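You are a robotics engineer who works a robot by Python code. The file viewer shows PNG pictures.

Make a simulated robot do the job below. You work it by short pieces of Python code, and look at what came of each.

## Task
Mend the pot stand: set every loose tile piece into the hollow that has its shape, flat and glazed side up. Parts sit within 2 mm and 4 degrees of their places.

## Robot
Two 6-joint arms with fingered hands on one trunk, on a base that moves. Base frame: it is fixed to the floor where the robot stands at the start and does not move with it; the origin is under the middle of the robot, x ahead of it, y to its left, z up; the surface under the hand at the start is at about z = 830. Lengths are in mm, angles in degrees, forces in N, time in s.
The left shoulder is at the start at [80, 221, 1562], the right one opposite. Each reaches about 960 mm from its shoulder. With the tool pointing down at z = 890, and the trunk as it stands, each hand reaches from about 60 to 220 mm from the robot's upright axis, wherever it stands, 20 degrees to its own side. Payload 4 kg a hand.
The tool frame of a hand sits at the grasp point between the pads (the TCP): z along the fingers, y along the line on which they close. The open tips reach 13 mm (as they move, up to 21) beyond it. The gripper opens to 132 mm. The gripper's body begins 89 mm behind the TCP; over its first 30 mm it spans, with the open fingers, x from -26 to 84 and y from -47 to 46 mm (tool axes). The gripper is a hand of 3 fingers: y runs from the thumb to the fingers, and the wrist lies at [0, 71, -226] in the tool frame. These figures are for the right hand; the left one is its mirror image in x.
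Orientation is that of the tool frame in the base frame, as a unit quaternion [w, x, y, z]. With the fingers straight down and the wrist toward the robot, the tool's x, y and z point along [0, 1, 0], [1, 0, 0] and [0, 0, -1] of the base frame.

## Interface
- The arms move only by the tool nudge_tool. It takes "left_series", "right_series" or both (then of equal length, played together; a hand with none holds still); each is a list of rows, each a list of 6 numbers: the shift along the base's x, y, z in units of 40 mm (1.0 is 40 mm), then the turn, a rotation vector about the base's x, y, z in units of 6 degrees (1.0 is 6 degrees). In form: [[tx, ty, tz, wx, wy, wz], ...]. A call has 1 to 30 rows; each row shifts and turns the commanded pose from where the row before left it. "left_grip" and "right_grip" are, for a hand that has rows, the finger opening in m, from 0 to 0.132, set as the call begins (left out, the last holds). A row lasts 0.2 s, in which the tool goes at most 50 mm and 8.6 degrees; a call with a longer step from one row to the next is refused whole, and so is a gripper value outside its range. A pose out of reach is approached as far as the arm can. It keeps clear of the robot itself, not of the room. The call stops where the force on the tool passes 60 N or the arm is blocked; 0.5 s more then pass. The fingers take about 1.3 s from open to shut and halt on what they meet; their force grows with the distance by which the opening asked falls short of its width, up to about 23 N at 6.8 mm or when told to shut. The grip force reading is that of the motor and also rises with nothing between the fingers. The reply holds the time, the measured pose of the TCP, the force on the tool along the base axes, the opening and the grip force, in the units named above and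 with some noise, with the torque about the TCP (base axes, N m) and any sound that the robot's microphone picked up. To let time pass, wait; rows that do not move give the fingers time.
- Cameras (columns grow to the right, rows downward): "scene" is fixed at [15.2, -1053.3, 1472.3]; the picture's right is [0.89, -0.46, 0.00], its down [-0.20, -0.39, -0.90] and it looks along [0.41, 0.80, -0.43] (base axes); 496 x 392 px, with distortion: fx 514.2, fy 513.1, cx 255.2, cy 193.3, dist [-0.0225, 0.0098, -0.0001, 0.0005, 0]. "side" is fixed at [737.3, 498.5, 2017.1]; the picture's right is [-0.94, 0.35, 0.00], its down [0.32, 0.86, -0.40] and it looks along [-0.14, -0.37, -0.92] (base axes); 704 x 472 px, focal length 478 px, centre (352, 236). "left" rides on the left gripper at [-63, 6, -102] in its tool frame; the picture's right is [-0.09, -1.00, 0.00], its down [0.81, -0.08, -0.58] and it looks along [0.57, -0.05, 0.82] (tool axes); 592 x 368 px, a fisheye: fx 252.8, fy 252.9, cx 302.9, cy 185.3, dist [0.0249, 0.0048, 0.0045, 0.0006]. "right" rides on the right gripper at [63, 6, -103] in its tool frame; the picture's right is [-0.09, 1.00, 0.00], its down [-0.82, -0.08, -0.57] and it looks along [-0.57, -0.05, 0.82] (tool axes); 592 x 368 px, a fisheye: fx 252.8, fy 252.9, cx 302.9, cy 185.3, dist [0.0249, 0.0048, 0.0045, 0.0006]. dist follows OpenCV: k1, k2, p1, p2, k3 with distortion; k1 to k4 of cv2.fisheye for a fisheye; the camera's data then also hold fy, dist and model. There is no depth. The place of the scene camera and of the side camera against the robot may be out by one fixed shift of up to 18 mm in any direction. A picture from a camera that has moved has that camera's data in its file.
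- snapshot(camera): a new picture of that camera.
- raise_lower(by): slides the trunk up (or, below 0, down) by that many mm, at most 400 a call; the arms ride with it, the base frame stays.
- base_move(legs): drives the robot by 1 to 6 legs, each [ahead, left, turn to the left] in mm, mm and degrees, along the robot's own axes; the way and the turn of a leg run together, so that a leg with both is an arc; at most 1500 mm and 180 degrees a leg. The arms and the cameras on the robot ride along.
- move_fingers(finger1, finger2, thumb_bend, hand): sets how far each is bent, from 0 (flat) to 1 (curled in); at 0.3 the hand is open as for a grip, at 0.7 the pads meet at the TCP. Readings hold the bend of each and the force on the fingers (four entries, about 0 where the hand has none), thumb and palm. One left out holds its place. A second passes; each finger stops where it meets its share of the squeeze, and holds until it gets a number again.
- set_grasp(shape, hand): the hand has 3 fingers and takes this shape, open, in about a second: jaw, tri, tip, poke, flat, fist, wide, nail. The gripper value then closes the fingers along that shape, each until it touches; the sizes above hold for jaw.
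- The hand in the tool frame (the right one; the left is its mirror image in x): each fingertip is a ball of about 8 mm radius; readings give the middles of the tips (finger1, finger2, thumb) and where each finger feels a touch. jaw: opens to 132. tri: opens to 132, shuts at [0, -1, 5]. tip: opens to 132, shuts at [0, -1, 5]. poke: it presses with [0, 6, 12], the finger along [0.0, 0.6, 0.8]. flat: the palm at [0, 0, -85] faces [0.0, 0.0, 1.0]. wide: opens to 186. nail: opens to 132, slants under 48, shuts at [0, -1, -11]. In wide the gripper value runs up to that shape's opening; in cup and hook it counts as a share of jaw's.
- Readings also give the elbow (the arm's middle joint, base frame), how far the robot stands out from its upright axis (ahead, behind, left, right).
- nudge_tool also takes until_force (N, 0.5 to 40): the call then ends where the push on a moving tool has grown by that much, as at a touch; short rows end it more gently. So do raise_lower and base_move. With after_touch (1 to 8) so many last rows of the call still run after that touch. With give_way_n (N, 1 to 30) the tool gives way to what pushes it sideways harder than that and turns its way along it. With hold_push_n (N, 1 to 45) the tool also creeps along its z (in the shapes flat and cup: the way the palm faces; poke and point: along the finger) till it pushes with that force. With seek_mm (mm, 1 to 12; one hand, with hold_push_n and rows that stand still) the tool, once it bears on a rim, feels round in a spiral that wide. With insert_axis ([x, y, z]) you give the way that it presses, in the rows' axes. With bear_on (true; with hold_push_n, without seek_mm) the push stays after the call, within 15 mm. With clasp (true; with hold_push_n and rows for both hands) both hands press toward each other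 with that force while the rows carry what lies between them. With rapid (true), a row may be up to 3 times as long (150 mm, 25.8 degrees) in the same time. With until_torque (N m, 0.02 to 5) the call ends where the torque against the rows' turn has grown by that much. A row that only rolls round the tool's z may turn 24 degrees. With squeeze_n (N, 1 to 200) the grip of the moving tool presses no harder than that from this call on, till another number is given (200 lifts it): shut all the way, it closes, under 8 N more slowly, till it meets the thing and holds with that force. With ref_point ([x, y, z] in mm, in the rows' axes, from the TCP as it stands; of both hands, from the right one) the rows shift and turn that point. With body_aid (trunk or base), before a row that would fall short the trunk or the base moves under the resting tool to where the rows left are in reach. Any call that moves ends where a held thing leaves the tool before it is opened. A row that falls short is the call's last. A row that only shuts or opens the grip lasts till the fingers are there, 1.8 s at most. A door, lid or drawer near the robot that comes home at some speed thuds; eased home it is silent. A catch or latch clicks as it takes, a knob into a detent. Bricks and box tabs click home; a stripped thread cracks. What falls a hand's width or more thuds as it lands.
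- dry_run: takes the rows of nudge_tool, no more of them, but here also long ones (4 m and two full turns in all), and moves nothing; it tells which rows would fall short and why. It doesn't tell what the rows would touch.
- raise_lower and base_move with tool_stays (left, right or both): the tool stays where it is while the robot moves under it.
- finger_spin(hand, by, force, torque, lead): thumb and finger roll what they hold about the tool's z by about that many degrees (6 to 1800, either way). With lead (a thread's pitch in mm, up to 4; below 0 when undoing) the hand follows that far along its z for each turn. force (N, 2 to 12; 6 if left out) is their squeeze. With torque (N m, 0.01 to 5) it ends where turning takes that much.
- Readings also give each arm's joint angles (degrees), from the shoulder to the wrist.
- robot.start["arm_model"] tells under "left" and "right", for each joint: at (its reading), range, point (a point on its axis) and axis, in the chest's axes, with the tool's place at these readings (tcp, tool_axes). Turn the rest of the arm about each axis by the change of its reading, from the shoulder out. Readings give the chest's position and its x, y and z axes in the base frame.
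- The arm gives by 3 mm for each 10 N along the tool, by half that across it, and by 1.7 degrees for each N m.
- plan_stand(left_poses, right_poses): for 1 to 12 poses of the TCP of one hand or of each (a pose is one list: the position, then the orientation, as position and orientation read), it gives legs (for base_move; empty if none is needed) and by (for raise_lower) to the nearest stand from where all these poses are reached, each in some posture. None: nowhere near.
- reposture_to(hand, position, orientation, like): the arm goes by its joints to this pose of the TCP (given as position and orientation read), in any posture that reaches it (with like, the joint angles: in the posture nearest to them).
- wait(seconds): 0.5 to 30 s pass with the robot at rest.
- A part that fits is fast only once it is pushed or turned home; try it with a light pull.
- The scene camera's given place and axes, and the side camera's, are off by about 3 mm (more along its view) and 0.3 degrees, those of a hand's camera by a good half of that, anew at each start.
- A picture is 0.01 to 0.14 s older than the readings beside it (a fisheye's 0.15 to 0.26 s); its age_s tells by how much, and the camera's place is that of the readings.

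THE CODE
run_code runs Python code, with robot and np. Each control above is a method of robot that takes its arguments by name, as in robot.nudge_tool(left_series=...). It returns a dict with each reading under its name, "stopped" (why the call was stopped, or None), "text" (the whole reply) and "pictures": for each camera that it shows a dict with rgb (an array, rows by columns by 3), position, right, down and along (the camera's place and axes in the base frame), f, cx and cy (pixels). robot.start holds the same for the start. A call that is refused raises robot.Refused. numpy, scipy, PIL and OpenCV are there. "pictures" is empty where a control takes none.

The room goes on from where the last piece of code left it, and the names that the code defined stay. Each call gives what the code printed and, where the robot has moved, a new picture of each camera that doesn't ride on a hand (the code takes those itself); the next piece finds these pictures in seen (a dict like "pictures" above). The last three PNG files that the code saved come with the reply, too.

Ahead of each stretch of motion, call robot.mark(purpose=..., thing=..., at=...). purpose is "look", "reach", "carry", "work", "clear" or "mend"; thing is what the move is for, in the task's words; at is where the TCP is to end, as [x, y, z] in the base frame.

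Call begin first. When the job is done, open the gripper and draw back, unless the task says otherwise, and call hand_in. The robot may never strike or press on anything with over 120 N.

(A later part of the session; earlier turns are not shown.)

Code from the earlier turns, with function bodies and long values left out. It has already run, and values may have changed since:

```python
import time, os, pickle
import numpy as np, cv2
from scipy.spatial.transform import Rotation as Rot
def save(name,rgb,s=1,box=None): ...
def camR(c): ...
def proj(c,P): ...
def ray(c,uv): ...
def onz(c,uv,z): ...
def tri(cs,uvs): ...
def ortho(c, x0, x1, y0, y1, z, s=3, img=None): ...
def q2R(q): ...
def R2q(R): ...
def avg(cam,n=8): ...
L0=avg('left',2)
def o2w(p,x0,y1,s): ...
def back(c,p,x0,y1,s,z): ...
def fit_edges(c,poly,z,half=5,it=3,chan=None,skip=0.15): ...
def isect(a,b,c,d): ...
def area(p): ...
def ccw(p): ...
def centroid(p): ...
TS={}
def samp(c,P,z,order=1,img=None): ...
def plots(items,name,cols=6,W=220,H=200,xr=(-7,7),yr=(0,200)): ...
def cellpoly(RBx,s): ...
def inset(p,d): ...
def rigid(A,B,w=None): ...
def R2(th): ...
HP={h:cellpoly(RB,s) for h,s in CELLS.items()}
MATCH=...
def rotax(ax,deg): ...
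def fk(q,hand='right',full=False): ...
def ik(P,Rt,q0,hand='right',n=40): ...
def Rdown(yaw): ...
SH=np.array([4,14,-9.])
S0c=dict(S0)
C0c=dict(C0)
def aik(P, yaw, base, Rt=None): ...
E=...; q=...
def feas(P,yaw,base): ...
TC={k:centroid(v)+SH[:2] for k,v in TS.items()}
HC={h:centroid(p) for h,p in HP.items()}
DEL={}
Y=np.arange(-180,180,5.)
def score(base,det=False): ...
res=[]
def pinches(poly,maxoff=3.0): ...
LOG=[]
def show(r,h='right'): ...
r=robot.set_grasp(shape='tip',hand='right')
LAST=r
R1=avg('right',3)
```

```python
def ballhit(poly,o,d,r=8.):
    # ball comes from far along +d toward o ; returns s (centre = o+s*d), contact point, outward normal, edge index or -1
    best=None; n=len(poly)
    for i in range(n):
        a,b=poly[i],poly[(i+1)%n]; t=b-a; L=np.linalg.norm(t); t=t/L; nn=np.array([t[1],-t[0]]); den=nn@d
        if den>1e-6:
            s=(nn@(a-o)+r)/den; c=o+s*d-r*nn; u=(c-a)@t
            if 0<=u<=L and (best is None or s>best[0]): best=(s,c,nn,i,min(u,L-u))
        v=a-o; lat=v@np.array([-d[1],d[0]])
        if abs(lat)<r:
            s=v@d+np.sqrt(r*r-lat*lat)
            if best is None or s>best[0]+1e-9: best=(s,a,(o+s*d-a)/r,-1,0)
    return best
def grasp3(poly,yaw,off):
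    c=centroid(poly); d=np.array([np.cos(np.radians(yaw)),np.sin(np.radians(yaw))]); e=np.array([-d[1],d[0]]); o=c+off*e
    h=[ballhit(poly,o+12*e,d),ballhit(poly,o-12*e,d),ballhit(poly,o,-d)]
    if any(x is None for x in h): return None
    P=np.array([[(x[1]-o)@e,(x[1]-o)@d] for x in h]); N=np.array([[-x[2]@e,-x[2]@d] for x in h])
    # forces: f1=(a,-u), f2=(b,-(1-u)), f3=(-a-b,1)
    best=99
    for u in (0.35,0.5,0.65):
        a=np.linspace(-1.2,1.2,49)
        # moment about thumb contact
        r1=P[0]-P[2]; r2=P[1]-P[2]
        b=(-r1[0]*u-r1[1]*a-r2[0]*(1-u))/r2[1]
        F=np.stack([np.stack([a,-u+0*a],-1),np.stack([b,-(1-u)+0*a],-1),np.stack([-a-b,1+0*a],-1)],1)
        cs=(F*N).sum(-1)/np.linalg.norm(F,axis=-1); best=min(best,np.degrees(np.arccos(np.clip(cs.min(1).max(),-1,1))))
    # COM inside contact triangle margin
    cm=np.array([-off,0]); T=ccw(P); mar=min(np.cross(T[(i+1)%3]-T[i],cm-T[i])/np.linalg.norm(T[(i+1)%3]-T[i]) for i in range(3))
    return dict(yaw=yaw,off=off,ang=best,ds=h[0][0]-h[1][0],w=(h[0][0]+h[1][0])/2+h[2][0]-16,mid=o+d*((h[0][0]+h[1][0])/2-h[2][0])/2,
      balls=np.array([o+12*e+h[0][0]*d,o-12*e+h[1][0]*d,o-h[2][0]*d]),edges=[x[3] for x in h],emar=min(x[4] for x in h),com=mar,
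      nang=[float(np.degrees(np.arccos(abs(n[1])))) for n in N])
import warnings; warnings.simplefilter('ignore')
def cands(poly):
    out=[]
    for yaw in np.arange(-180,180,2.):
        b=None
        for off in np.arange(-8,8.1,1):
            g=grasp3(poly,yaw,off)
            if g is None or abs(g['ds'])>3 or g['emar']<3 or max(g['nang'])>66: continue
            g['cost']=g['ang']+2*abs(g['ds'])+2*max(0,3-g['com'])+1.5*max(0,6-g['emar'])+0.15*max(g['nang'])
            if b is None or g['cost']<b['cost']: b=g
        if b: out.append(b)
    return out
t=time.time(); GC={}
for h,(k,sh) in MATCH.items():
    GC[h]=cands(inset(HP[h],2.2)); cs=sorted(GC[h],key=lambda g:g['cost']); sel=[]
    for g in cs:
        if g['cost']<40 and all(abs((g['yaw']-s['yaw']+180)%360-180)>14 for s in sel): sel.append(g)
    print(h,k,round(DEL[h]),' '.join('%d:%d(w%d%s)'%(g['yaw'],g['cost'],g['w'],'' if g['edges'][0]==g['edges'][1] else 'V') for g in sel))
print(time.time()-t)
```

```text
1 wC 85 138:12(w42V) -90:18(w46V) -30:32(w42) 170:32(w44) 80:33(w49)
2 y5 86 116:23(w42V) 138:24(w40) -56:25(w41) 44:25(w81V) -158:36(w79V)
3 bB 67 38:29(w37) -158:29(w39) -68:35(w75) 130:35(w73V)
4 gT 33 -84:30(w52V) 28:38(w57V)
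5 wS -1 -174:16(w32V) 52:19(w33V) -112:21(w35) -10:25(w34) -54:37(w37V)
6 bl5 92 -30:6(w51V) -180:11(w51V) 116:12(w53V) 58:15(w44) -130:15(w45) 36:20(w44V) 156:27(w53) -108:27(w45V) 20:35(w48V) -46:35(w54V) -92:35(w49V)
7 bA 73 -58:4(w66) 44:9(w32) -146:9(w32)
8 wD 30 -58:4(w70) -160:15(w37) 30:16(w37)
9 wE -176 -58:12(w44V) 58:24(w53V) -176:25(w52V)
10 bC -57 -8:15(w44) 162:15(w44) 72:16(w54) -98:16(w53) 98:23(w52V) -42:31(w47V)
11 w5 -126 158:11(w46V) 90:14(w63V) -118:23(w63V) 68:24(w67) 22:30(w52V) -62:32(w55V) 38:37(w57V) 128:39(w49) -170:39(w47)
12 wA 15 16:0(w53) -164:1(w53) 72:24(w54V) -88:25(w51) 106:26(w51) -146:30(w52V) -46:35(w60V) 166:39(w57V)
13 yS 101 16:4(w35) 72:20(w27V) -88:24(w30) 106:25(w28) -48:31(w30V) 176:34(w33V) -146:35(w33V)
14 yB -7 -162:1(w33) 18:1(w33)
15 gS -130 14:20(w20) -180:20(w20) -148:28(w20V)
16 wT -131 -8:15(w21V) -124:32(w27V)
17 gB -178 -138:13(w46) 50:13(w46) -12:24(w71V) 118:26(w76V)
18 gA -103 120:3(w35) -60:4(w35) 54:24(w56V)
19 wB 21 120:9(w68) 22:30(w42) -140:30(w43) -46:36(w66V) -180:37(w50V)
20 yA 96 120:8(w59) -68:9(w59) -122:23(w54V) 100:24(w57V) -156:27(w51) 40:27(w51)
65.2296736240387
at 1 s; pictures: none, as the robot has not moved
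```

```python
CYL=[('thermos',839,-268,40,1088),('kettle',715,-565,100,1070),('sugar',829,387,48,910),('tin',850,520,62,960),('carton',850,600,60,1060),('teapot',690,690,85,960)]
HS=np.array([[0,0,-110,44],[0,25,-165,42],[66,6,-105,22],[0,70.7,-225.6,55]])
def clear_pts(C,r):
    m=918-C[...,0]-r
    for n,x,y,R,zt in CYL:
        dr=np.maximum(np.hypot(C[...,0]-x,C[...,1]-y)-R,0); dz=np.maximum(C[...,2]-zt,0); m=np.minimum(m,np.hypot(dr,dz)-r)
    return m
def clearance(P,yaw,E,W):
    y=np.radians(yaw); ty=np.stack([np.cos(y),np.sin(y),0*y],-1); tx=np.stack([-np.sin(y),np.cos(y),0*y],-1); m=999
    for s in HS: m=np.minimum(m,clear_pts(P+s[0]*tx+s[1]*ty+np.array([0,0,-s[2]]),s[3]))
    for t in (0.3,0.6): m=np.minimum(m,clear_pts(W+(E-W)*t,50))
    return m
def feas(P,yaw,base,cl=8):
    P=np.asarray(P,float); q,ok,E,W=aik(P,yaw,base)
    return ok&(np.abs(q[...,0])<104)&(q[...,1]>-62)&(q[...,3]>22)&(q[...,3]<143)&(np.abs(q[...,4])<155)&(q[...,5]>-112.5)&(q[...,5]<-8)&(np.abs(q[...,6])<167)&((E[...,2]>960)|(E[...,0]<300))&(clearance(P,yaw,E,W)>cl)
GY={h:np.array([g['yaw'] for g in GC[h]]) for h in GC}; GCst={h:np.array([g['cost'] for g in GC[h]]) for h in GC}
CZ=[1280,1330,1380,1420,1460,1500,1540]
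def evalstand(b,czs=CZ):
    out={}
    for h,(k,sh) in MATCH.items():
        fp=np.array([feas([*TC[k],846],GY[h]-DEL[h],(*b,cz),-15 if k=='bA' else 5) for cz in czs]); fq=np.array([feas([*HC[h],858],GY[h],(*b,cz)) for cz in czs])
        same=(fp&fq); anyz=fp.any(0)&fq.any(0)
        out[h]=(np.where(same,GCst[h],99).min(1),np.where(anyz,GCst[h],99).min())
    return out
t=time.time(); ES={}
for hd,bx in ((0,90),(15,60),(30,45),(45,40)):
    for by in range(-100,401,50): ES[(bx,by,hd)]=evalstand((bx,by,hd))
print(time.time()-t)
base_best={h:GCst[h].min() for h in GC}
rank=sorted(ES,key=lambda b:sum(ES[b][h][1]-base_best[h] for h in GC))
for b in rank[:6]: print(b,{MATCH[h][0]:(int(ES[b][h][0].min()),int(ES[b][h][1])) for h in GC})
import itertools
pr=sorted(itertools.combinations(ES,2),key=lambda bb:sum(min(ES[b][h][0].min() for b in bb)-base_best[h] for h in GC))
for bb in pr[:5]: print(bb,{MATCH[h][0]:int(min(ES[b][h][0].min() for b in bb)) for h in GC})
print({MATCH[h][0]:int(v) for h,v in base_best.items()})
```

```text
14.299420833587646
(45, 250, 30) {'wC': (20, 20), 'y5': (25, 25), 'bB': (29, 29), 'gT': (30, 30), 'wS': (16, 16), 'bl5': (11, 11), 'bA': (9, 9), 'wD': (4, 4), 'wE': (24, 24), 'bC': (15, 15), 'w5': (14, 14), 'wA': (1, 1), 'yS': (4, 4), 'yB': (1, 1), 'gS': (20, 20), 'wT': (15, 15), 'gB': (13, 13), 'gA': (3, 3), 'wB': (9, 9), 'yA': (9, 9)}
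(45, 200, 30) {'wC': (20, 20), 'y5': (25, 25), 'bB': (29, 29), 'gT': (30, 30), 'wS': (16, 16), 'bl5': (11, 11), 'bA': (9, 9), 'wD': (4, 4), 'wE': (24, 24), 'bC': (15, 15), 'w5': (14, 14), 'wA': (1, 1), 'yS': (4, 4), 'yB': (1, 1), 'gS': (20, 20), 'wT': (35, 15), 'gB': (13, 13), 'gA': (8, 8), 'wB': (9, 9), 'yA': (9, 9)}
(60, 250, 15) {'wC': (18, 18), 'y5': (25, 25), 'bB': (29, 29), 'gT': (30, 30), 'wS': (16, 16), 'bl5': (11, 11), 'bA': (9, 9), 'wD': (4, 4), 'wE': (24, 24), 'bC': (15, 15), 'w5': (14, 14), 'wA': (1, 1), 'yS': (4, 4), 'yB': (1, 1), 'gS': (20, 20), 'wT': (46, 15), 'gB': (13, 13), 'gA': (3, 3), 'wB': (9, 9), 'yA': (23, 23)}
(45, 150, 30) {'wC': (18, 18), 'y5': (25, 25), 'bB': (29, 29), 'gT': (30, 30), 'wS': (16, 16), 'bl5': (11, 11), 'bA': (99, 9), 'wD': (4, 4), 'wE': (22, 22), 'bC': (15, 15), 'w5': (14, 14), 'wA': (1, 1), 'yS': (4, 4), 'yB': (10, 10), 'gS': (20, 20), 'wT': (46, 18), 'gB': (13, 13), 'gA': (15, 15), 'wB': (9, 9), 'yA': (8, 8)}
(60, 350, 15) {'wC': (12, 12), 'y5': (25, 25), 'bB': (29, 29), 'gT': (30, 30), 'wS': (16, 16), 'bl5': (15, 11), 'bA': (9, 9), 'wD': (15, 15), 'wE': (99, 24), 'bC': (15, 15), 'w5': (14, 14), 'wA': (1, 1), 'yS': (4, 4), 'yB': (1, 1), 'gS': (24, 24), 'wT': (15, 15), 'gB': (13, 13), 'gA': (3, 3), 'wB': (9, 9), 'yA': (23, 23)}
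(60, 400, 15) {'wC': (12, 12), 'y5': (25, 25), 'bB': (29, 29), 'gT': (30, 30), 'wS': (16, 16), 'bl5': (25, 11), 'bA': (9, 9), 'wD': (15, 15), 'wE': (99, 24), 'bC': (15, 15), 'w5': (24, 24), 'wA': (1, 1), 'yS': (4, 4), 'yB': (1, 1), 'gS': (34, 20), 'wT': (15, 15), 'gB': (13, 13), 'gA': (3, 3), 'wB': (10, 9), 'yA': (23, 23)}
((90, 50, 0), (60, 300, 15)) {'wC': 12, 'y5': 23, 'bB': 29, 'gT': 30, 'wS': 16, 'bl5': 11, 'bA': 9, 'wD': 4, 'wE': 12, 'bC': 15, 'w5': 14, 'wA': 1, 'yS': 4, 'yB': 1, 'gS': 20, 'wT': 15, 'gB': 13, 'gA': 3, 'wB': 9, 'yA': 8}
((90, 50, 0), (45, 250, 30)) {'wC': 12, 'y5': 23, 'bB': 29, 'gT': 30, 'wS': 16, 'bl5': 11, 'bA': 9, 'wD': 4, 'wE': 12, 'bC': 15, 'w5': 14, 'wA': 1, 'yS': 4, 'yB': 1, 'gS': 20, 'wT': 15, 'gB': 13, 'gA': 3, 'wB': 9, 'yA': 8}
((60, 0, 15), (45, 250, 30)) {'wC': 12, 'y5': 23, 'bB': 29, 'gT': 30, 'wS': 16, 'bl5': 11, 'bA': 9, 'wD': 4, 'wE': 12, 'bC': 15, 'w5': 14, 'wA': 1, 'yS': 4, 'yB': 1, 'gS': 20, 'wT': 15, 'gB': 13, 'gA': 3, 'wB': 9, 'yA': 9}
((90, 50, 0), (40, 200, 45)) {'wC': 12, 'y5': 23, 'bB': 29, 'gT': 30, 'wS': 16, 'bl5': 12, 'bA': 9, 'wD': 4, 'wE': 12, 'bC': 15, 'w5': 14, 'wA': 0, 'yS': 4, 'yB': 1, 'gS': 20, 'wT': 15, 'gB': 13, 'gA': 3, 'wB': 9, 'yA': 8}
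((45, -100, 30), (45, 250, 30)) {'wC': 12, 'y5': 25, 'bB': 29, 'gT': 30, 'wS': 16, 'bl5': 11, 'bA': 9, 'wD': 4, 'wE': 12, 'bC': 15, 'w5': 14, 'wA': 1, 'yS': 4, 'yB': 1, 'gS': 20, 'wT': 15, 'gB': 13, 'gA': 3, 'wB': 9, 'yA': 9}
{'wC': 12, 'y5': 23, 'bB': 29, 'gT': 30, 'wS': 16, 'bl5': 6, 'bA': 4, 'wD': 4, 'wE': 12, 'bC': 15, 'w5': 11, 'wA': 0, 'yS': 4, 'yB': 1, 'gS': 20, 'wT': 15, 'gB': 13, 'gA': 3, 'wB': 9, 'yA': 8}
at 1 s; pictures: none, as the robot has not moved
```

```python
def pdist(poly,p):
    d=cv2.pointPolygonTest(poly.astype(np.float32).reshape(-1,1,2),(float(p[0]),float(p[1])),True); return -d
def conflicts(h,g):
    out=set()
    for j in HP:
        if j!=h and any(pdist(inset(HP[j],2.2),b)<4.5 for b in g['balls']): out.add(j)
    return out
CF={h:[conflicts(h,g) for g in GC[h]] for h in GC}
CZ=[1280,1330,1380,1420,1460,1500,1540]
def options(b):
    O={}
    for h,(k,sh) in MATCH.items():
        fp=np.array([feas([*TC[k],846],GY[h]-DEL[h],(*b,cz),-15 if k=='bA' else 5) for cz in CZ]); fq=np.array([feas([*HC[h],858],GY[h],(*b,cz)) for cz in CZ])
        same=fp&fq; O[h]=[(i,[CZ[j] for j in np.nonzero(same[:,i])[0]]) for i in range(len(GC[h])) if same[:,i].any() and GCst[h][i]<45]
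    return O
rng=np.random.default_rng(0)
def plan_order(O,iters=6000,pen=14,hs=None,done=()):
    hs=list(O) if hs is None else hs
    red={}
    for h in hs:
        d={}
        for i,cz in O[h]:
            key=frozenset(CF[h][i]); c=GCst[h][i]
            if key not in d or c<d[key][0]: d[key]=(c,i,cz)
        red[h]=list(d.items())
    def cost(order,det=False):
        placed=set(done); tot=0; ch=[]
        for h in order:
            b=min(((c+(pen+2*len(key&placed) if key&placed else 0),i,cz,key&placed) for key,(c,i,cz) in red[h]),key=lambda x:x[0],default=(99,None,None,None))
            tot+=b[0]; ch.append((h,)+b); placed.add(h)
        return ch if det else tot
    o=list(hs); c=cost(o); best=(c,o)
    for it in range(iters):
        T=6*(1-it/iters)+0.1; n=list(o); x=n.pop(rng.integers(len(n))); n.insert(rng.integers(len(n)+1),x); cn=cost(n)
        if cn<c or rng.random()<np.exp((c-cn)/T):
            o,c=n,cn
            if c<best[0]: best=(c,o)
    return best[0],cost(best[1],True)
out=[]
for hd in (20,25,30,35):
    bx=340-(150*(np.cos(np.radians(hd))+np.sin(np.radians(hd)))+100)
    for by in (190,220,250,280):
        O=options((bx,by,hd)); c,ch=plan_order(O,2500); out.append((round(c),round(bx),by,hd,sum(len(O[h]) for h in O),ch))
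out.sort(key=lambda x:x[0])
for o in out: print(o[:5])
for h,c,i,cz,cf in out[0][5]: g=GC[h][i]; print(h,MATCH[h][0],'cost %d'%g['cost'],'yaw place',g['yaw'],'pick',round((g['yaw']-DEL[h]+180)%360-180),'w %d'%g['w'],cz,set(cf))
```

```text
(412, 41, 250, 25, 363)
(417, 48, 250, 20, 356)
(417, 41, 280, 25, 340)
(417, 31, 250, 35, 326)
(422, 31, 190, 35, 363)
(428, 35, 250, 30, 350)
(429, 31, 220, 35, 355)
(432, 35, 220, 30, 364)
(436, 48, 280, 20, 336)
(448, 41, 220, 25, 349)
(482, 35, 190, 30, 364)
(492, 48, 220, 20, 349)
(548, 35, 280, 30, 338)
(553, 41, 190, 25, 359)
(556, 48, 190, 20, 353)
(580, 31, 280, 35, 311)
1 wC cost 18 yaw place -90.0 pick -175 w 46 [1540] set()
7 bA cost 9 yaw place -146.0 pick 141 w 32 [1280, 1330] set()
20 yA cost 9 yaw place -68.0 pick -164 w 59 [1500] set()
13 yS cost 4 yaw place 16.0 pick -85 w 35 [1380, 1420, 1460, 1500] set()
15 gS cost 20 yaw place 14.0 pick 144 w 20 [1420, 1460, 1500, 1540] set()
2 y5 cost 25 yaw place 44.0 pick -42 w 81 [1460, 1500, 1540] set()
8 wD cost 12 yaw place -64.0 pick -94 w 70 [1460] set()
19 wB cost 9 yaw place 120.0 pick 99 w 68 [1330, 1380, 1420] set()
3 bB cost 29 yaw place -158.0 pick 135 w 39 [1330, 1380, 1420] set()
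16 wT cost 18 yaw place -6.0 pick 125 w 22 [1500] set()
5 wS cost 16 yaw place -174.0 pick -173 w 32 [1330, 1380, 1420, 1460, 1500, 1540] set()
12 wA cost 1 yaw place -164.0 pick -179 w 53 [1280, 1330, 1380, 1420, 1460, 1500] {13}
9 wE cost 24 yaw place 58.0 pick -126 w 53 [1420, 1460] set()
17 gB cost 13 yaw place -138.0 pick 40 w 46 [1540] {16, 2}
10 bC cost 15 yaw place 162.0 pick -141 w 44 [1280, 1330, 1380, 1420, 1460, 1500] set()
6 bl5 cost 27 yaw place 156.0 pick 64 w 53 [1540] set()
14 yB cost 1 yaw place -162.0 pick -155 w 33 [1280, 1330, 1380, 1420, 1460, 1500, 1540] {20, 15}
11 w5 cost 14 yaw place 90.0 pick -144 w 63 [1280, 1330, 1380] {8, 9}
18 gA cost 3 yaw place 120.0 pick -137 w 35 [1460, 1500, 1540] {2, 19}
4 gT cost 30 yaw place -84.0 pick -117 w 52 [1460, 1500] {6, 7}
at 1 s; pictures: none, as the robot has not moved
```

```python
def wrap(a): return (a+180)%360-180
def pose(r=None,h='right'):
    r=LAST if r is None else r; return np.array(r[h+'_position'],float),q2R(r[h+'_orientation'])
def yawof(R): return float(np.degrees(np.arctan2(R[1,1]-R[0,0]*1,R[0,1]+R[1,0])))
def chest(r=None):
    r=LAST if r is None else r; return np.array(r['chest position'],float),np.array(r['chest axes'],float).T
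def basenow(r=None):
    r=LAST if r is None else r; x,y,h=r['robot x, y, heading']; return (x,y,h,r['chest position'][2])
def ikw(P,R,q0,hand='right',ch=None):
    cp,cR=chest() if ch is None else ch; return ik(cR.T@(P-cp),cR.T@R,q0,hand)
def fkw(q,hand='right',ch=None):
    cp,cR=chest() if ch is None else ch; P,R=fk(q,hand); return cp+cR@P,cR@R
def timeit(Ps,Rs,vmax=44.,wmax=8.2,n=None,ramp=2.0):
    # resample a dense path into rows with eased ends
    Ps=np.array(Ps); RR=Rot.from_matrix(np.array(Rs))
    d=np.maximum(np.linalg.norm(np.diff(Ps,axis=0),axis=1)/vmax,np.degrees((RR[1:]*RR[:-1].inv()).magnitude())/wmax)+1e-9
    S=np.r_[0,np.cumsum(d)]; tot=S[-1]
    def prof(n): 
        k=np.arange(n)+.5; return np.minimum(1,np.minimum(k,n-k)/ramp+0.05)
    if n is None:
        n=1
        while prof(n).sum()<tot: n+=1
    v=prof(n); s=np.r_[0,np.cumsum(v)]/v.sum()*tot; s[-1]=tot
    from scipy.spatial.transform import Slerp
    Pn=np.stack([np.interp(s,S,Ps[:,k]) for k in range(3)],-1); Rn=Slerp(S,RR)(np.clip(s,0,tot))
    return np.c_[np.diff(Pn,axis=0)/40,np.degrees((Rn[1:]*Rn[:-1].inv()).as_rotvec())/6]
def sm(x): x=np.clip(x,0,1); return x*x*(3-2*x)
def psi(P,yaw,b=None):
    b=basenow() if b is None else b; hr=np.radians(b[2]); S=np.array([b[0]+81*np.cos(hr)+221*np.sin(hr),b[1]+81*np.sin(hr)-221*np.cos(hr)])
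    az=np.degrees(np.arctan2(P[1]-S[1],P[0]-S[0])); q7=aik(P,yaw,b)[0][6]; p=wrap(yaw-az)
    if abs(p)>120 and p*q7>0: p-=360*np.sign(p)
    return p,az
def path(P0,R0,P1,R1,zc=None,N=48,lim=-111,verbose=True):
    P0=np.array(P0,float); P1=np.array(P1,float); y0,y1=yawof(R0),yawof(R1)
    p0,a0=psi(P0,y0); p1,a1=psi(P1,y1); y1u=y0+(p1+a1)-(p0+a0)
    t0=Rot.from_matrix(Rdown(y0).T@R0).as_rotvec(); t1=Rot.from_matrix(Rdown(y1).T@R1).as_rotvec()
    s=np.linspace(0,1,N+1)
    if zc is None: u=s; z=P0[2]+(P1[2]-P0[2])*s
    else:
        up=max(zc-P0[2],0); dn=max(zc-P1[2],0); zc=max(zc,min(P0[2],P1[2]))
        a=0.06 if up>15 else 0; b=0.03 if dn>15 else 0
        u=sm((s-a)/(1-a-b))
        z=P0[2]+(zc-P0[2])*np.sin(np.clip(s/0.28,0,1)*np.pi/2)+(P1[2]-zc)*(1-np.cos(np.clip((s-0.72)/0.28,0,1)*np.pi/2))
    Ps=np.c_[P0[0]+(P1[0]-P0[0])*u,P0[1]+(P1[1]-P0[1])*u,z]
    Rs=[Rdown(y0+(y1u-y0)*x)@Rot.from_rotvec(t0+(t1-t0)*x).as_matrix() for x in u]
    q=np.array(LAST['right_joint angles']); need=np.zeros(N+1); axs=[]
    for i in range(N+1):
        az=np.radians(psi(Ps[i],0.)[1]); ax=np.array([np.sin(az),-np.cos(az),0]); axs.append(ax)
        for tl in np.arange(0,41,2.):
            qq,e=ikw(Ps[i],rotax(ax,tl)@Rs[i],q)
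            if e<2e-3 and qq[5]>=lim and qq[3]>16: break
        need[i]=tl if 0<i<N else 0; q=qq
    tilt=np.zeros(N+1)
    for i in np.nonzero(need)[0]:
        w=np.where(u<=u[i],sm(1-(u[i]-u)/max(min(u[i],0.45),1e-6)),sm(1-(u-u[i])/max(min(1-u[i],0.45),1e-6))); tilt=np.maximum(tilt,need[i]*w)
    tilt[0]=tilt[-1]=0
    Rs=[rotax(axs[i],tilt[i])@Rs[i] for i in range(N+1)]
    q=np.array(LAST['right_joint angles']); Q=[]; cl=[]; cp,cR=chest(); er=0
    for i in range(N+1):
        q,e=ikw(Ps[i],Rs[i],q); Q.append(q); er=max(er,e)
        cl.append(min(clear_pts(Ps[i]+Rs[i]@x[:3],x[3]) for x in HS))
    Q=np.array(Q)
    if verbose: print('path yaw %.0f->%.0f tilt %.0f err %.3f clear %.0f'%(y0,y1u,tilt.max(),er,min(cl)),'Jmin',Q.min(0).round(),'Jmax',Q.max(0).round())
    return Ps,Rs
def do(f,**kw):
    global LAST
    r=f(**kw); LAST=r; LOG.append((f.__name__ if hasattr(f,'__name__') else str(f),kw,{k:v for k,v in r.items() if k!='pictures'})); show(r)
    tx=[l for l in r['text'].split('\n') if not l.startswith(('left_','right_','t:','trunk','robot x','stands','chest'))]
    if tx: print('  TEXT',tx)
    return r
P0,Rr0=pose()
Ps,Rs=path(P0,Rr0,[496,-142,990],Rdown(-111),lim=-117)
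rowsR=timeit(Ps,Rs); print(len(rowsR))
qL=np.array(LAST['left_joint angles']); qL1=qL.copy(); qL1[1]=-2; qL1[5]=-100
pl=[fkw(qL+(qL1-qL)*s,'left') for s in np.linspace(0,1,30)]
print([p[0].round() for p in pl[::6]],pl[-1][0])
rowsL=timeit([p[0] for p in pl],[p[1] for p in pl],n=len(rowsR)); print(np.abs(rowsL).max(0))
print(robot.dry_run(left_series=rowsL.tolist(),right_series=rowsR.tolist())['text'])
```

```text
path yaw 0->-111 tilt 16 err 0.000 clear 101 Jmin [  -2.    1.    0.   25.   -2. -118.   -3.] Jmax [  4.  49.   0. 100.  41. -84. 115.]
17
[array([ 308.,  718., 1030.]), array([275., 666., 964.]), array([239., 608., 906.]), array([199., 543., 855.]), array([157., 473., 814.])] [119.63428889 411.40015882 786.86546216]
[0.34847702 0.57810651 0.53108526 0.24500025 0.14024116 0.08578672]
right hand would fall short: row 2, 3, 4, 5, 6, 7, 9, 10, 11, 12, 13, 14, 15, 16 (row 2: joint 5 at its end (1 is at the shoulder); short by 4.0 mm and 6.0 degrees; another posture of the arm reaches the last pose; with body_aid the robot looks for a place from which the rows are in reach)
left fingertips at the last pose, as now bent (base frame): [[190.0, 387.0, 775.0], [192.0, 409.0, 765.0], [46.0, 423.0, 795.0]]
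right fingertips at the last pose, as now bent (base frame): [[479.0, -217.0, 987.0], [456.0, -208.0, 987.0], [521.0, -73.0, 987.0]]
at 1 s; pictures: scene, side
```

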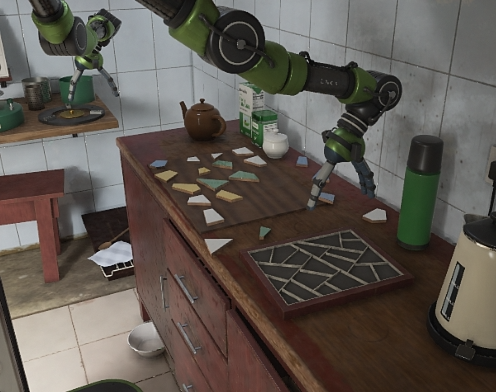

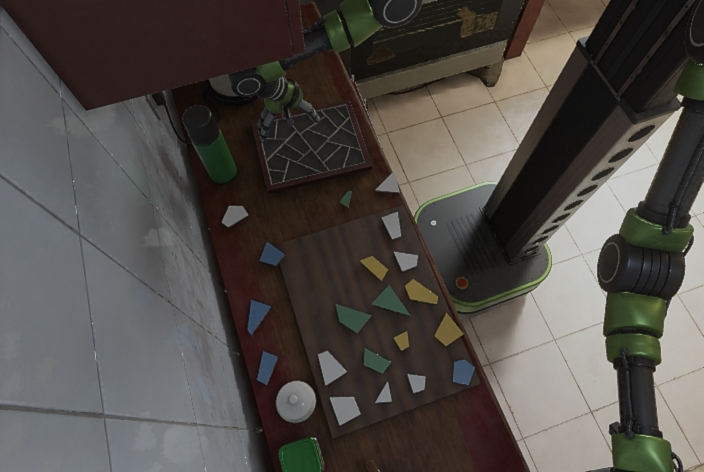

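```python
q0=np.array(LAST['right_joint angles']); q1,e=ikw(np.array([496,-142,990.]),Rdown(-111),aik([496,-142,990],-111.,basenow())[0]); print(q1.round(1),e)
pr=[]
for s in np.linspace(0,1,40):
    q=q0+(q1-q0)*s; q[5]=q0[5]+(q1[5]-q0[5])*np.sin(s*np.pi/2); pr.append(fkw(q))
print([p[0].round() for p in pr[::5]])
rowsR=timeit([p[0] for p in pr],[p[1] for p in pr]); print(len(rowsR))
rowsL=timeit([p[0] for p in pl],[p[1] for p in pl],n=len(rowsR))
print(robot.dry_run(left_series=rowsL.tolist(),right_series=rowsR.tolist())['text'])
```

```text
[ -1.8   1.4  -0.   99.5  36.6 -84.3 114.5] 2.7424950173664183e-05
[array([ 631., -249.,  987.]), array([ 649., -247.,  968.]), array([ 657., -244.,  958.]), array([ 653., -239.,  954.]), array([ 638., -229.,  954.]), array([ 612., -214.,  957.]), array([ 578., -193.,  963.]), array([ 535., -166.,  975.])]
17
every row is in reach
left fingertips at the last pose, as now bent (base frame): [[190.0, 387.0, 775.0], [192.0, 409.0, 765.0], [46.0, 423.0, 795.0]]
right fingertips at the last pose, as now bent (base frame): [[481.0, -215.0, 985.0], [459.0, -207.0, 985.0], [523.0, -72.0, 986.0]]
at 1 s; pictures: scene, side
```

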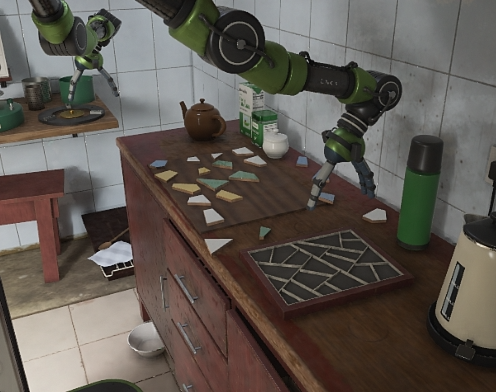

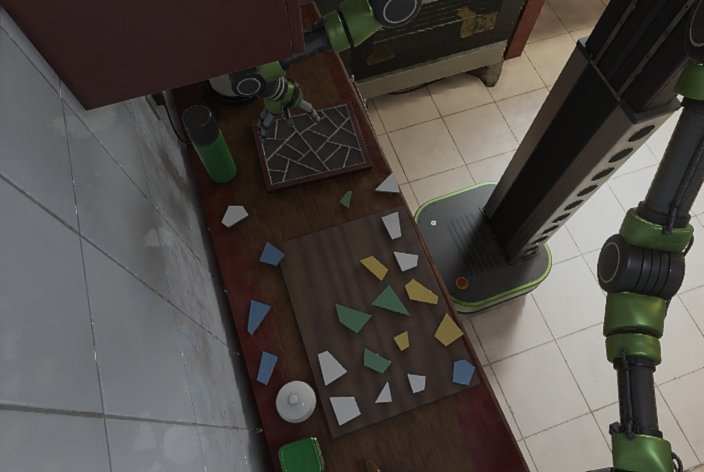

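```python
robot.mark(purpose='reach',thing='small yellow tile piece',at=[546,340,850])
r=do(robot.nudge_tool,left_series=rowsL.tolist(),right_series=rowsR.tolist(),right_grip=0.052)
PICS={}
def snap(name,n=4):
    ps=[robot.snapshot(camera='right')['pictures']['right'] for i in range(n)]
    c=dict(ps[-1]); c['rgb']=np.mean([p['rgb'].astype(np.float32) for p in ps],0); c['read']={k:v for k,v in LAST.items() if k not in('pictures','text')}
    PICS[name]=c; return c
c=snap('p1'); save('a.png',c['rgb']*1.2,2)
if r['stopped'] is None:
    r=do(robot.base_move,legs=[[38,250,0],[0,0,26]]); print(r['robot x, y, heading'],r['left_position'])
    c=snap('p2',6); save('b.png',c['rgb']*1.2,2)
```

```text
t 5.4 stop None p [496.4, -142.6, 990.2] q [0.001, 0.984, -0.18, 0.001] F [0.0, 0.2, 0.4] w 51.6 gf 0.1
  tips [[11.7, 33.7, 5.2], [-11.5, 33.8, 4.9], [0.5, -35.1, 5.1]] bend [0.54, 0.54, 0.54] ff [0.1, 0.0, 0.1, 0.0, 0.0, 0.0] J [-1.9, 1.3, 0.0, 99.6, 36.5, -84.3, 114.3] chest [1.6, 1.2, 1561.7]
  TEXT ["left joints allow a turn about the tool's z of: [90.0, -50.0]", "right joints allow a turn about the tool's z of: [50.0, -50.0]"]
t 8.9 stop None p [546.5, 339.0, 991.0] q [0.0, 0.999, 0.046, 0.001] F [1.2, 0.4, -0.5] w 51.4 gf 0.0
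  tips [[11.7, 33.7, 5.2], [-11.5, 33.8, 4.9], [0.5, -35.1, 5.1]] bend [0.54, 0.54, 0.54] ff [0.0, 0.0, 0.1, 0.0, 0.0, 0.1] J [-1.8, 1.4, 0.0, 99.7, 36.4, -84.4, 114.3] chest [39.5, 251.5, 1561.5]
[37.0, 247.4, 25.9] [-36.8, 673.1, 785.4]
at 9 s; pictures: scene, side, a.png, b.png
```

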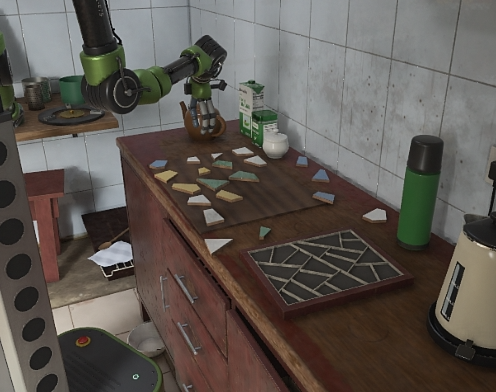

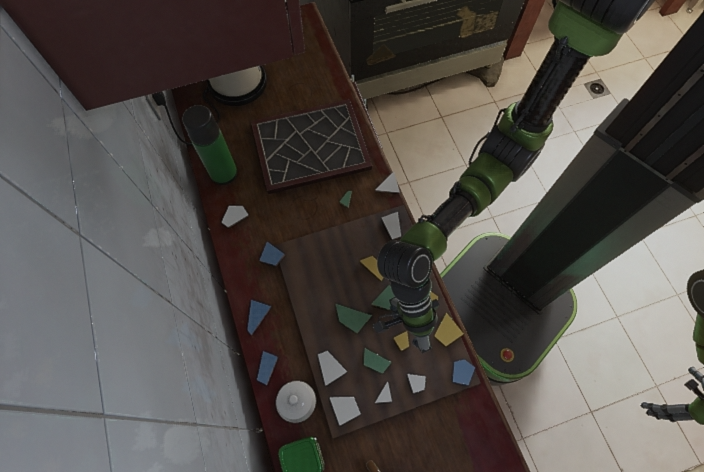

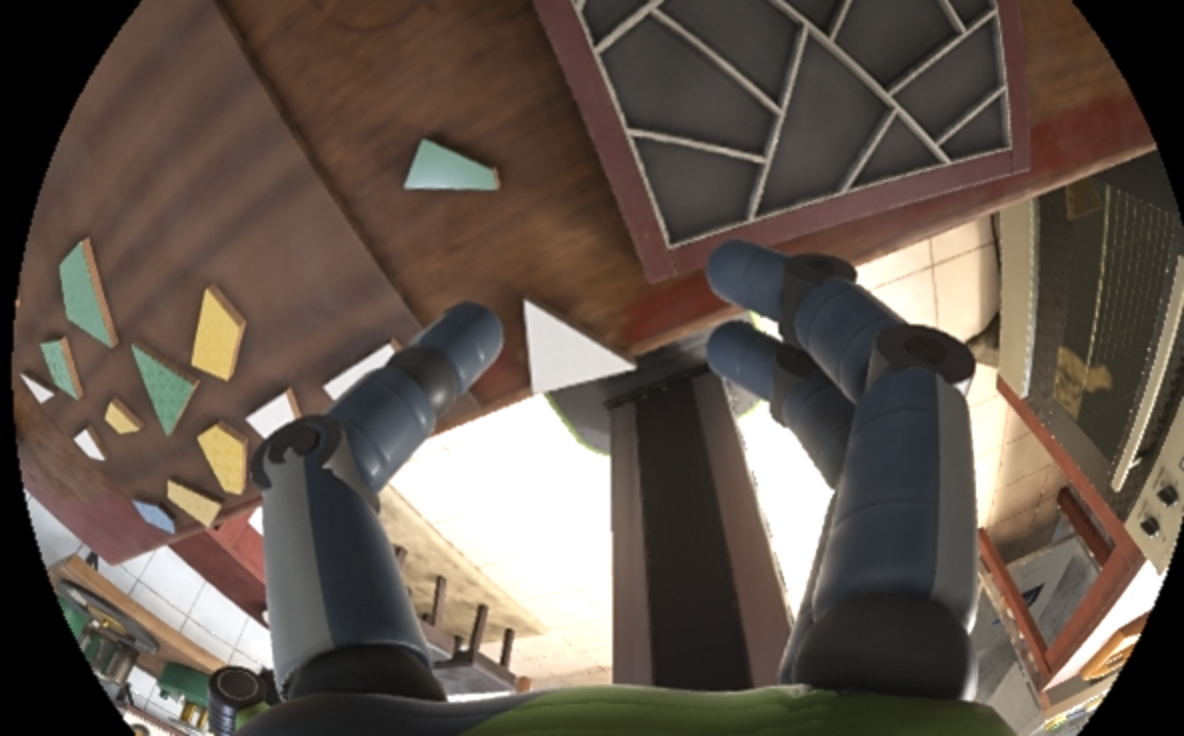

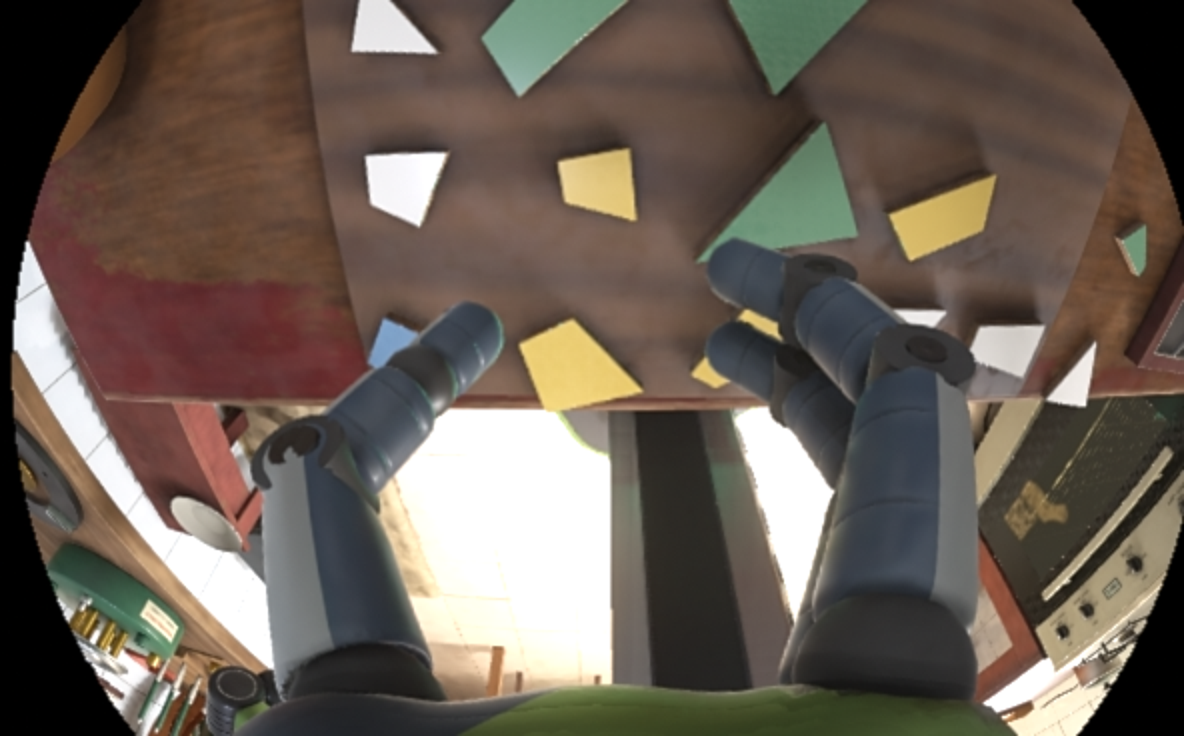

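```python
r=do(robot.raise_lower,by=-90)
c=snap('p3',6); save('b.png',c['rgb']*1.2,2)
```

```text
t 10.6 stop None p [547.5, 339.6, 899.9] q [0.0, 0.999, 0.044, 0.002] F [-0.7, 0.5, 1.2] w 51.4 gf 0.1
  tips [[11.7, 33.7, 5.2], [-11.5, 33.8, 4.9], [0.5, -35.1, 5.1]] bend [0.54, 0.54, 0.54] ff [0.1, 0.0, 0.0, 0.0, 0.0, 0.0] J [-1.9, 1.3, 0.0, 99.7, 36.4, -84.4, 114.3] chest [39.3, 250.5, 1472.8]
at 11 s; pictures: scene, side, b.png
```

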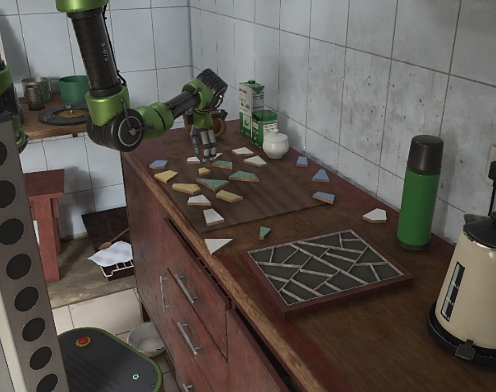

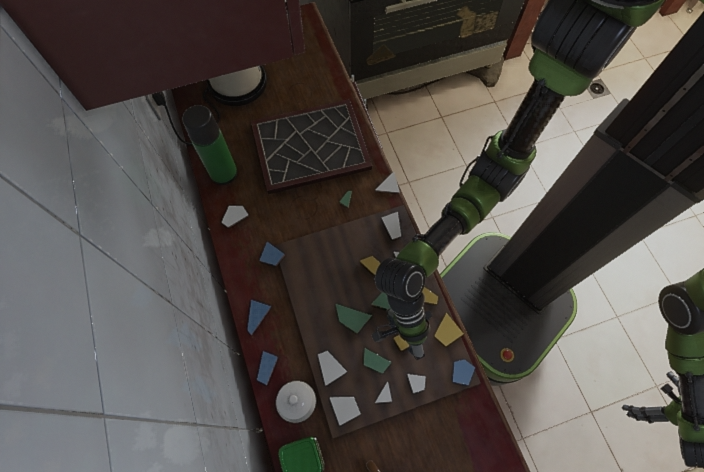

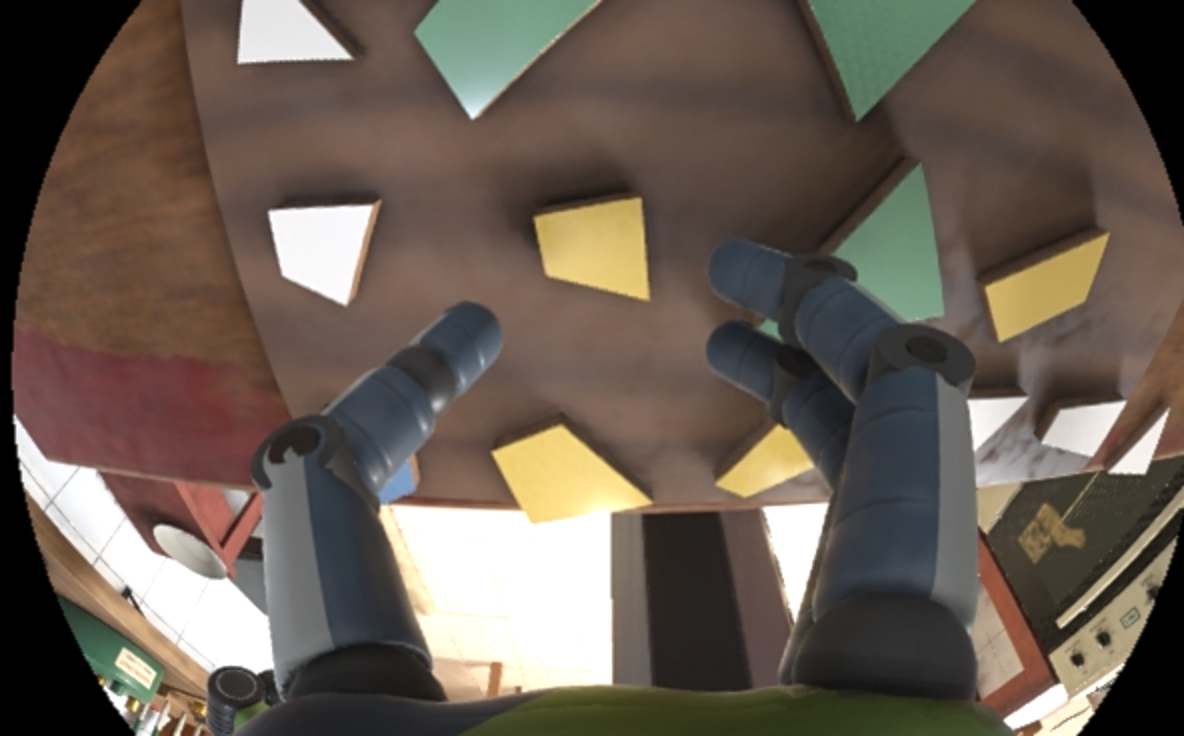

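```python
from scipy.optimize import least_squares
from scipy.ndimage import gaussian_filter1d
def pix(img,uv,order=3):
    if order==3:
        m=uv.reshape(-1,1,2).astype(np.float32); o=[]
        for i in range(0,len(m),30000): o.append(cv2.remap(img.astype(np.float32),m[i:i+30000],None,cv2.INTER_CUBIC,borderMode=cv2.BORDER_REPLICATE))
        return np.concatenate(o).reshape(uv.shape[:-1]+(-1,))
def valid(c,uv,m=5):
    return (uv[...,0]>m)&(uv[...,0]<592-m)&(uv[...,1]>m)&(uv[...,1]<368-m)&(np.hypot(uv[...,0]-302.9,uv[...,1]-185.3)<286)
def toolpose_from_cam(c):
    return c['position']-(camR(c).T@CRT)@CPT, camR(c).T@CRT
# nominal camera in tool, averaged from the readings
def _cal():
    ps=[];rs=[]
    for k in ('p1','p2','p3'):
        P,R=pose(PICS[k]['read']); ps.append(R.T@(PICS[k]['position']-P)); rs.append(camR(PICS[k])@R)
    print(np.round(ps,2)); return np.mean(ps,0),Rot.from_matrix(rs).mean().as_matrix()
CPT,CRT=_cal(); print(CRT.round(4))
def fingermask(c,grow=2.0):
    tips=np.array(c['read']['right_fingertips']); m=np.zeros((368,592),np.uint8)
    ct=dict(c); ct['position']=CPT; ct['right'],ct['down'],ct['along']=CRT
    for i,t in enumerate(tips):
        sg=1 if i<2 else -1; base=np.array([t[0],sg*33,-85.]); 
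        v=t-base; D=np.linalg.norm(v); L1,L2=57.,52.; a=(L1*L1-L2*L2+D*D)/(2*D); hh=np.sqrt(max(L1*L1-a*a,0)); u=v/D; n=np.array([0,u[2],-u[1]])*sg
        kn=base+u*a+n*hh
        for A,B,r0,r1 in ((t,kn,8,12),(kn,base,13,14)):
            for s in np.linspace(0,1,25):
                p=A+(B-A)*s; uv=proj(ct,p); rr=(r0+(r1-r0)*s+grow)/np.linalg.norm(p-CPT)*262
                cv2.circle(m,(int(round(uv[0])),int(round(uv[1]))),int(rr+.5),1,-1)
    m[340:]=1
    return m.astype(bool)
def edge_meas(c,poly3,search=4.,step=1.0,marg=2.0,mask=None,col=None):
    # poly3: ccw top face in 3D. returns edge idx, t, measured pixel, weight
    img=c['rgb']; n=len(poly3); out=[]; cen=proj(c,poly3.mean(0))
    ss=np.arange(-search-3,search+3.01,0.25)
    for i in range(n):
        a,b=poly3[i],poly3[(i+1)%n]; L=np.linalg.norm(b-a); m=min(marg+search*0.3,0.3*L)
        ts=np.linspace(m/L,1-m/L,max(4,int((L-2*m)/step)))
        P=a+ts[:,None]*(b-a); uv=proj(c,P); T=proj(c,P+(b-a)/L*0.5)-uv; T/=np.linalg.norm(T,axis=1,keepdims=True)
        N=np.c_[T[:,1],-T[:,0]]; N*=np.sign(((uv-cen)*N).sum(1).mean())
        G=uv[:,None]+ss[None,:,None]*N[:,None]
        V=(pix(img,G)*2+pix(img,G+T[:,None]*0.8)+pix(img,G-T[:,None]*0.8))/4
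        for j in range(len(ts)):
            v=V[j]; cin=v[:4].mean(0) if col is None else col
            dist=np.linalg.norm(v-cin,axis=1); g=np.gradient(gaussian_filter1d(dist,2))*4
            rng_=np.nonzero(np.abs(ss)<=search)[0]; gm=g[rng_].max()
            if gm<6: continue
            pk=[k for k in rng_ if g[k]>=g[k-1] and g[k]>g[k+1] and g[k]>0.45*gm]
            if not pk: continue
            k=pk[0]; vi=v[max(k-9,0):k-6].mean(0); vo=v[k+7:k+10].mean(0); d=vi-vo; con=np.linalg.norm(d)
            if con<15: continue
            w=((v[k-7:k+8]-vo)@d)/(d@d); cr=[x for x in range(14) if w[x]>=.5>w[x+1]]
            if not cr: continue
            x=min(cr,key=lambda x:abs(x-7)); s=ss[k-7]+0.25*(x+(w[x]-.5)/(w[x]-w[x+1])); q=uv[j]+s*N[j]
            if not valid(c,q): continue
            if mask is not None and mask[int(round(q[1])),int(round(q[0]))]: continue
            out.append((i,ts[j],q[0],q[1],N[j,0],N[j,1],min(1,con/60),*vi))
    out=np.array(out).reshape(-1,10)
    return out
def edge_res(c,poly3,M):
    i=M[:,0].astype(int); P=poly3[i]+M[:,1:2]*(poly3[(i+1)%len(poly3)]-poly3[i])
    return ((proj(c,P)-M[:,2:4])*M[:,4:6]).sum(1)
def z3(p,z): return np.c_[p,np.full(len(p),z)]
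def place2(p,x):
    c=centroid(p); return (p-c)@R2(x[2]).T+c+x[:2]
def fit_free(c,poly,z,mask=None):
    poly=poly.copy()
    for search in (7,4,2.5):
        M=edge_meas(c,z3(poly,z),search,mask=mask)
        x=least_squares(lambda x:edge_res(c,z3(place2(poly,x),z),M)*M[:,6],np.zeros(3),loss='cauchy',f_scale=search/4).x; poly=place2(poly,x)
    for search in (3,2):
        M=edge_meas(c,z3(poly,z),search,mask=mask); p0=poly.copy()
        def f(x):
            p=x.reshape(-1,2); return np.r_[edge_res(c,z3(p,z),M)*M[:,6],0.05*(p-p0).ravel()]
        poly=least_squares(f,poly.ravel(),loss='cauchy',f_scale=0.3).x.reshape(-1,2)
    return poly,M,edge_res(c,z3(poly,z),M)
def overlay(c,polys,name,s=3,box=None,Ms=(),gain=1.2):
    box=(0,0,592,368) if box is None else box
    im=cv2.resize(np.clip(c['rgb'][box[1]:box[3],box[0]:box[2]]*gain,0,255).astype(np.uint8),None,fx=s,fy=s,interpolation=cv2.INTER_CUBIC)
    cl=[(255,0,0),(0,255,255),(255,0,255),(0,255,0)]
    for k,p in enumerate(polys):
        col=cl[k%4]
        if isinstance(p,tuple): p,col=p
        pts=np.concatenate([p[i]+np.linspace(0,1,12)[:,None]*(p[(i+1)%len(p)]-p[i]) for i in range(len(p))])
        uv=(proj(c,pts)-box[:2]+.5)*s-.5; cv2.polylines(im,[(uv*16).astype(np.int32)],True,col,1,cv2.LINE_AA,4)
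    for M in Ms:
        for q in (M[:,2:4]-box[:2]+.5)*s-.5: cv2.circle(im,(int(q[0]*16),int(q[1]*16)),16,(0,0,255),-1,cv2.LINE_AA,4)
    if name: save(name,im)
    return im
TW={k:v+SH[:2] for k,v in TS.items()}
c=PICS['p3']; im=overlay(c,[z3(v,838) for v in TW.values()],None,2); mk=cv2.resize(fingermask(c).astype(np.uint8),None,fx=2,fy=2); im[mk>0,0]=150; save('a.png',im)
for k in ('yS','wS','yA','yB'):
    ps=[]
    for pk in ('p2','p3'):
        c=PICS[pk]; p,M,res=fit_free(c,TW[k],838,fingermask(c)); ps.append(proj(c,z3(p,838))); print(k,pk,len(M),res.std().round(2),p.round(1).tolist())
    print(np.array([tri([PICS['p2'],PICS['p3']],[ps[0][i],ps[1][i]]) for i in range(len(p))]).round(1).tolist())
```

```text
[[  62.92    6.16 -103.14]
 [  63.16    5.62 -102.37]
 [  61.98    5.35 -103.05]]
[[-0.0928  0.9957 -0.0014]
 [-0.8145 -0.0767 -0.5751]
 [-0.5727 -0.0522  0.8181]]
yS p2 113 0.09 [[526.6, 323.5], [565.5, 327.6], [559.0, 363.5], [537.0, 360.5]]
yS p3 114 0.09 [[525.6, 324.1], [564.6, 328.1], [558.1, 364.3], [536.0, 361.3]]
[[528.0, 324.1, 842.6], [566.7, 328.3, 845.6], [560.9, 362.8, 847.3], [539.2, 360.1, 845.4]]
wS p2 128 0.1 [[527.2, 440.3], [567.0, 419.7], [570.2, 465.9], [542.5, 467.8]]
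wS p3 126 0.09 [[526.2, 442.6], [566.2, 421.9], [569.3, 467.9], [541.4, 469.6]]
[[530.1, 437.3, 846.3], [569.0, 416.2, 849.2], [571.2, 462.1, 845.6], [544.2, 464.3, 844.7]]
yA p2 204 0.21 [[414.7, 315.4], [468.3, 358.9], [451.1, 392.2], [397.2, 379.5]]
yA p3 203 0.24 [[413.2, 315.9], [466.4, 359.6], [449.5, 393.2], [396.1, 380.3]]
[[417.4, 316.0, 841.5], [471.7, 358.6, 844.2], [454.3, 391.3, 843.1], [399.4, 379.4, 840.6]]
yB p2 184 0.07 [[536.0, 105.9], [572.7, 107.1], [538.4, 179.4], [510.7, 156.9]]
yB p3 152 0.07 [[535.2, 104.1], [572.1, 105.2], [537.6, 178.2], [509.6, 155.5]]
[[537.0, 109.3, 841.7], [573.1, 110.6, 841.8], [539.4, 181.9, 841.9], [512.0, 159.6, 841.7]]
at 11 s; pictures: a.png
```

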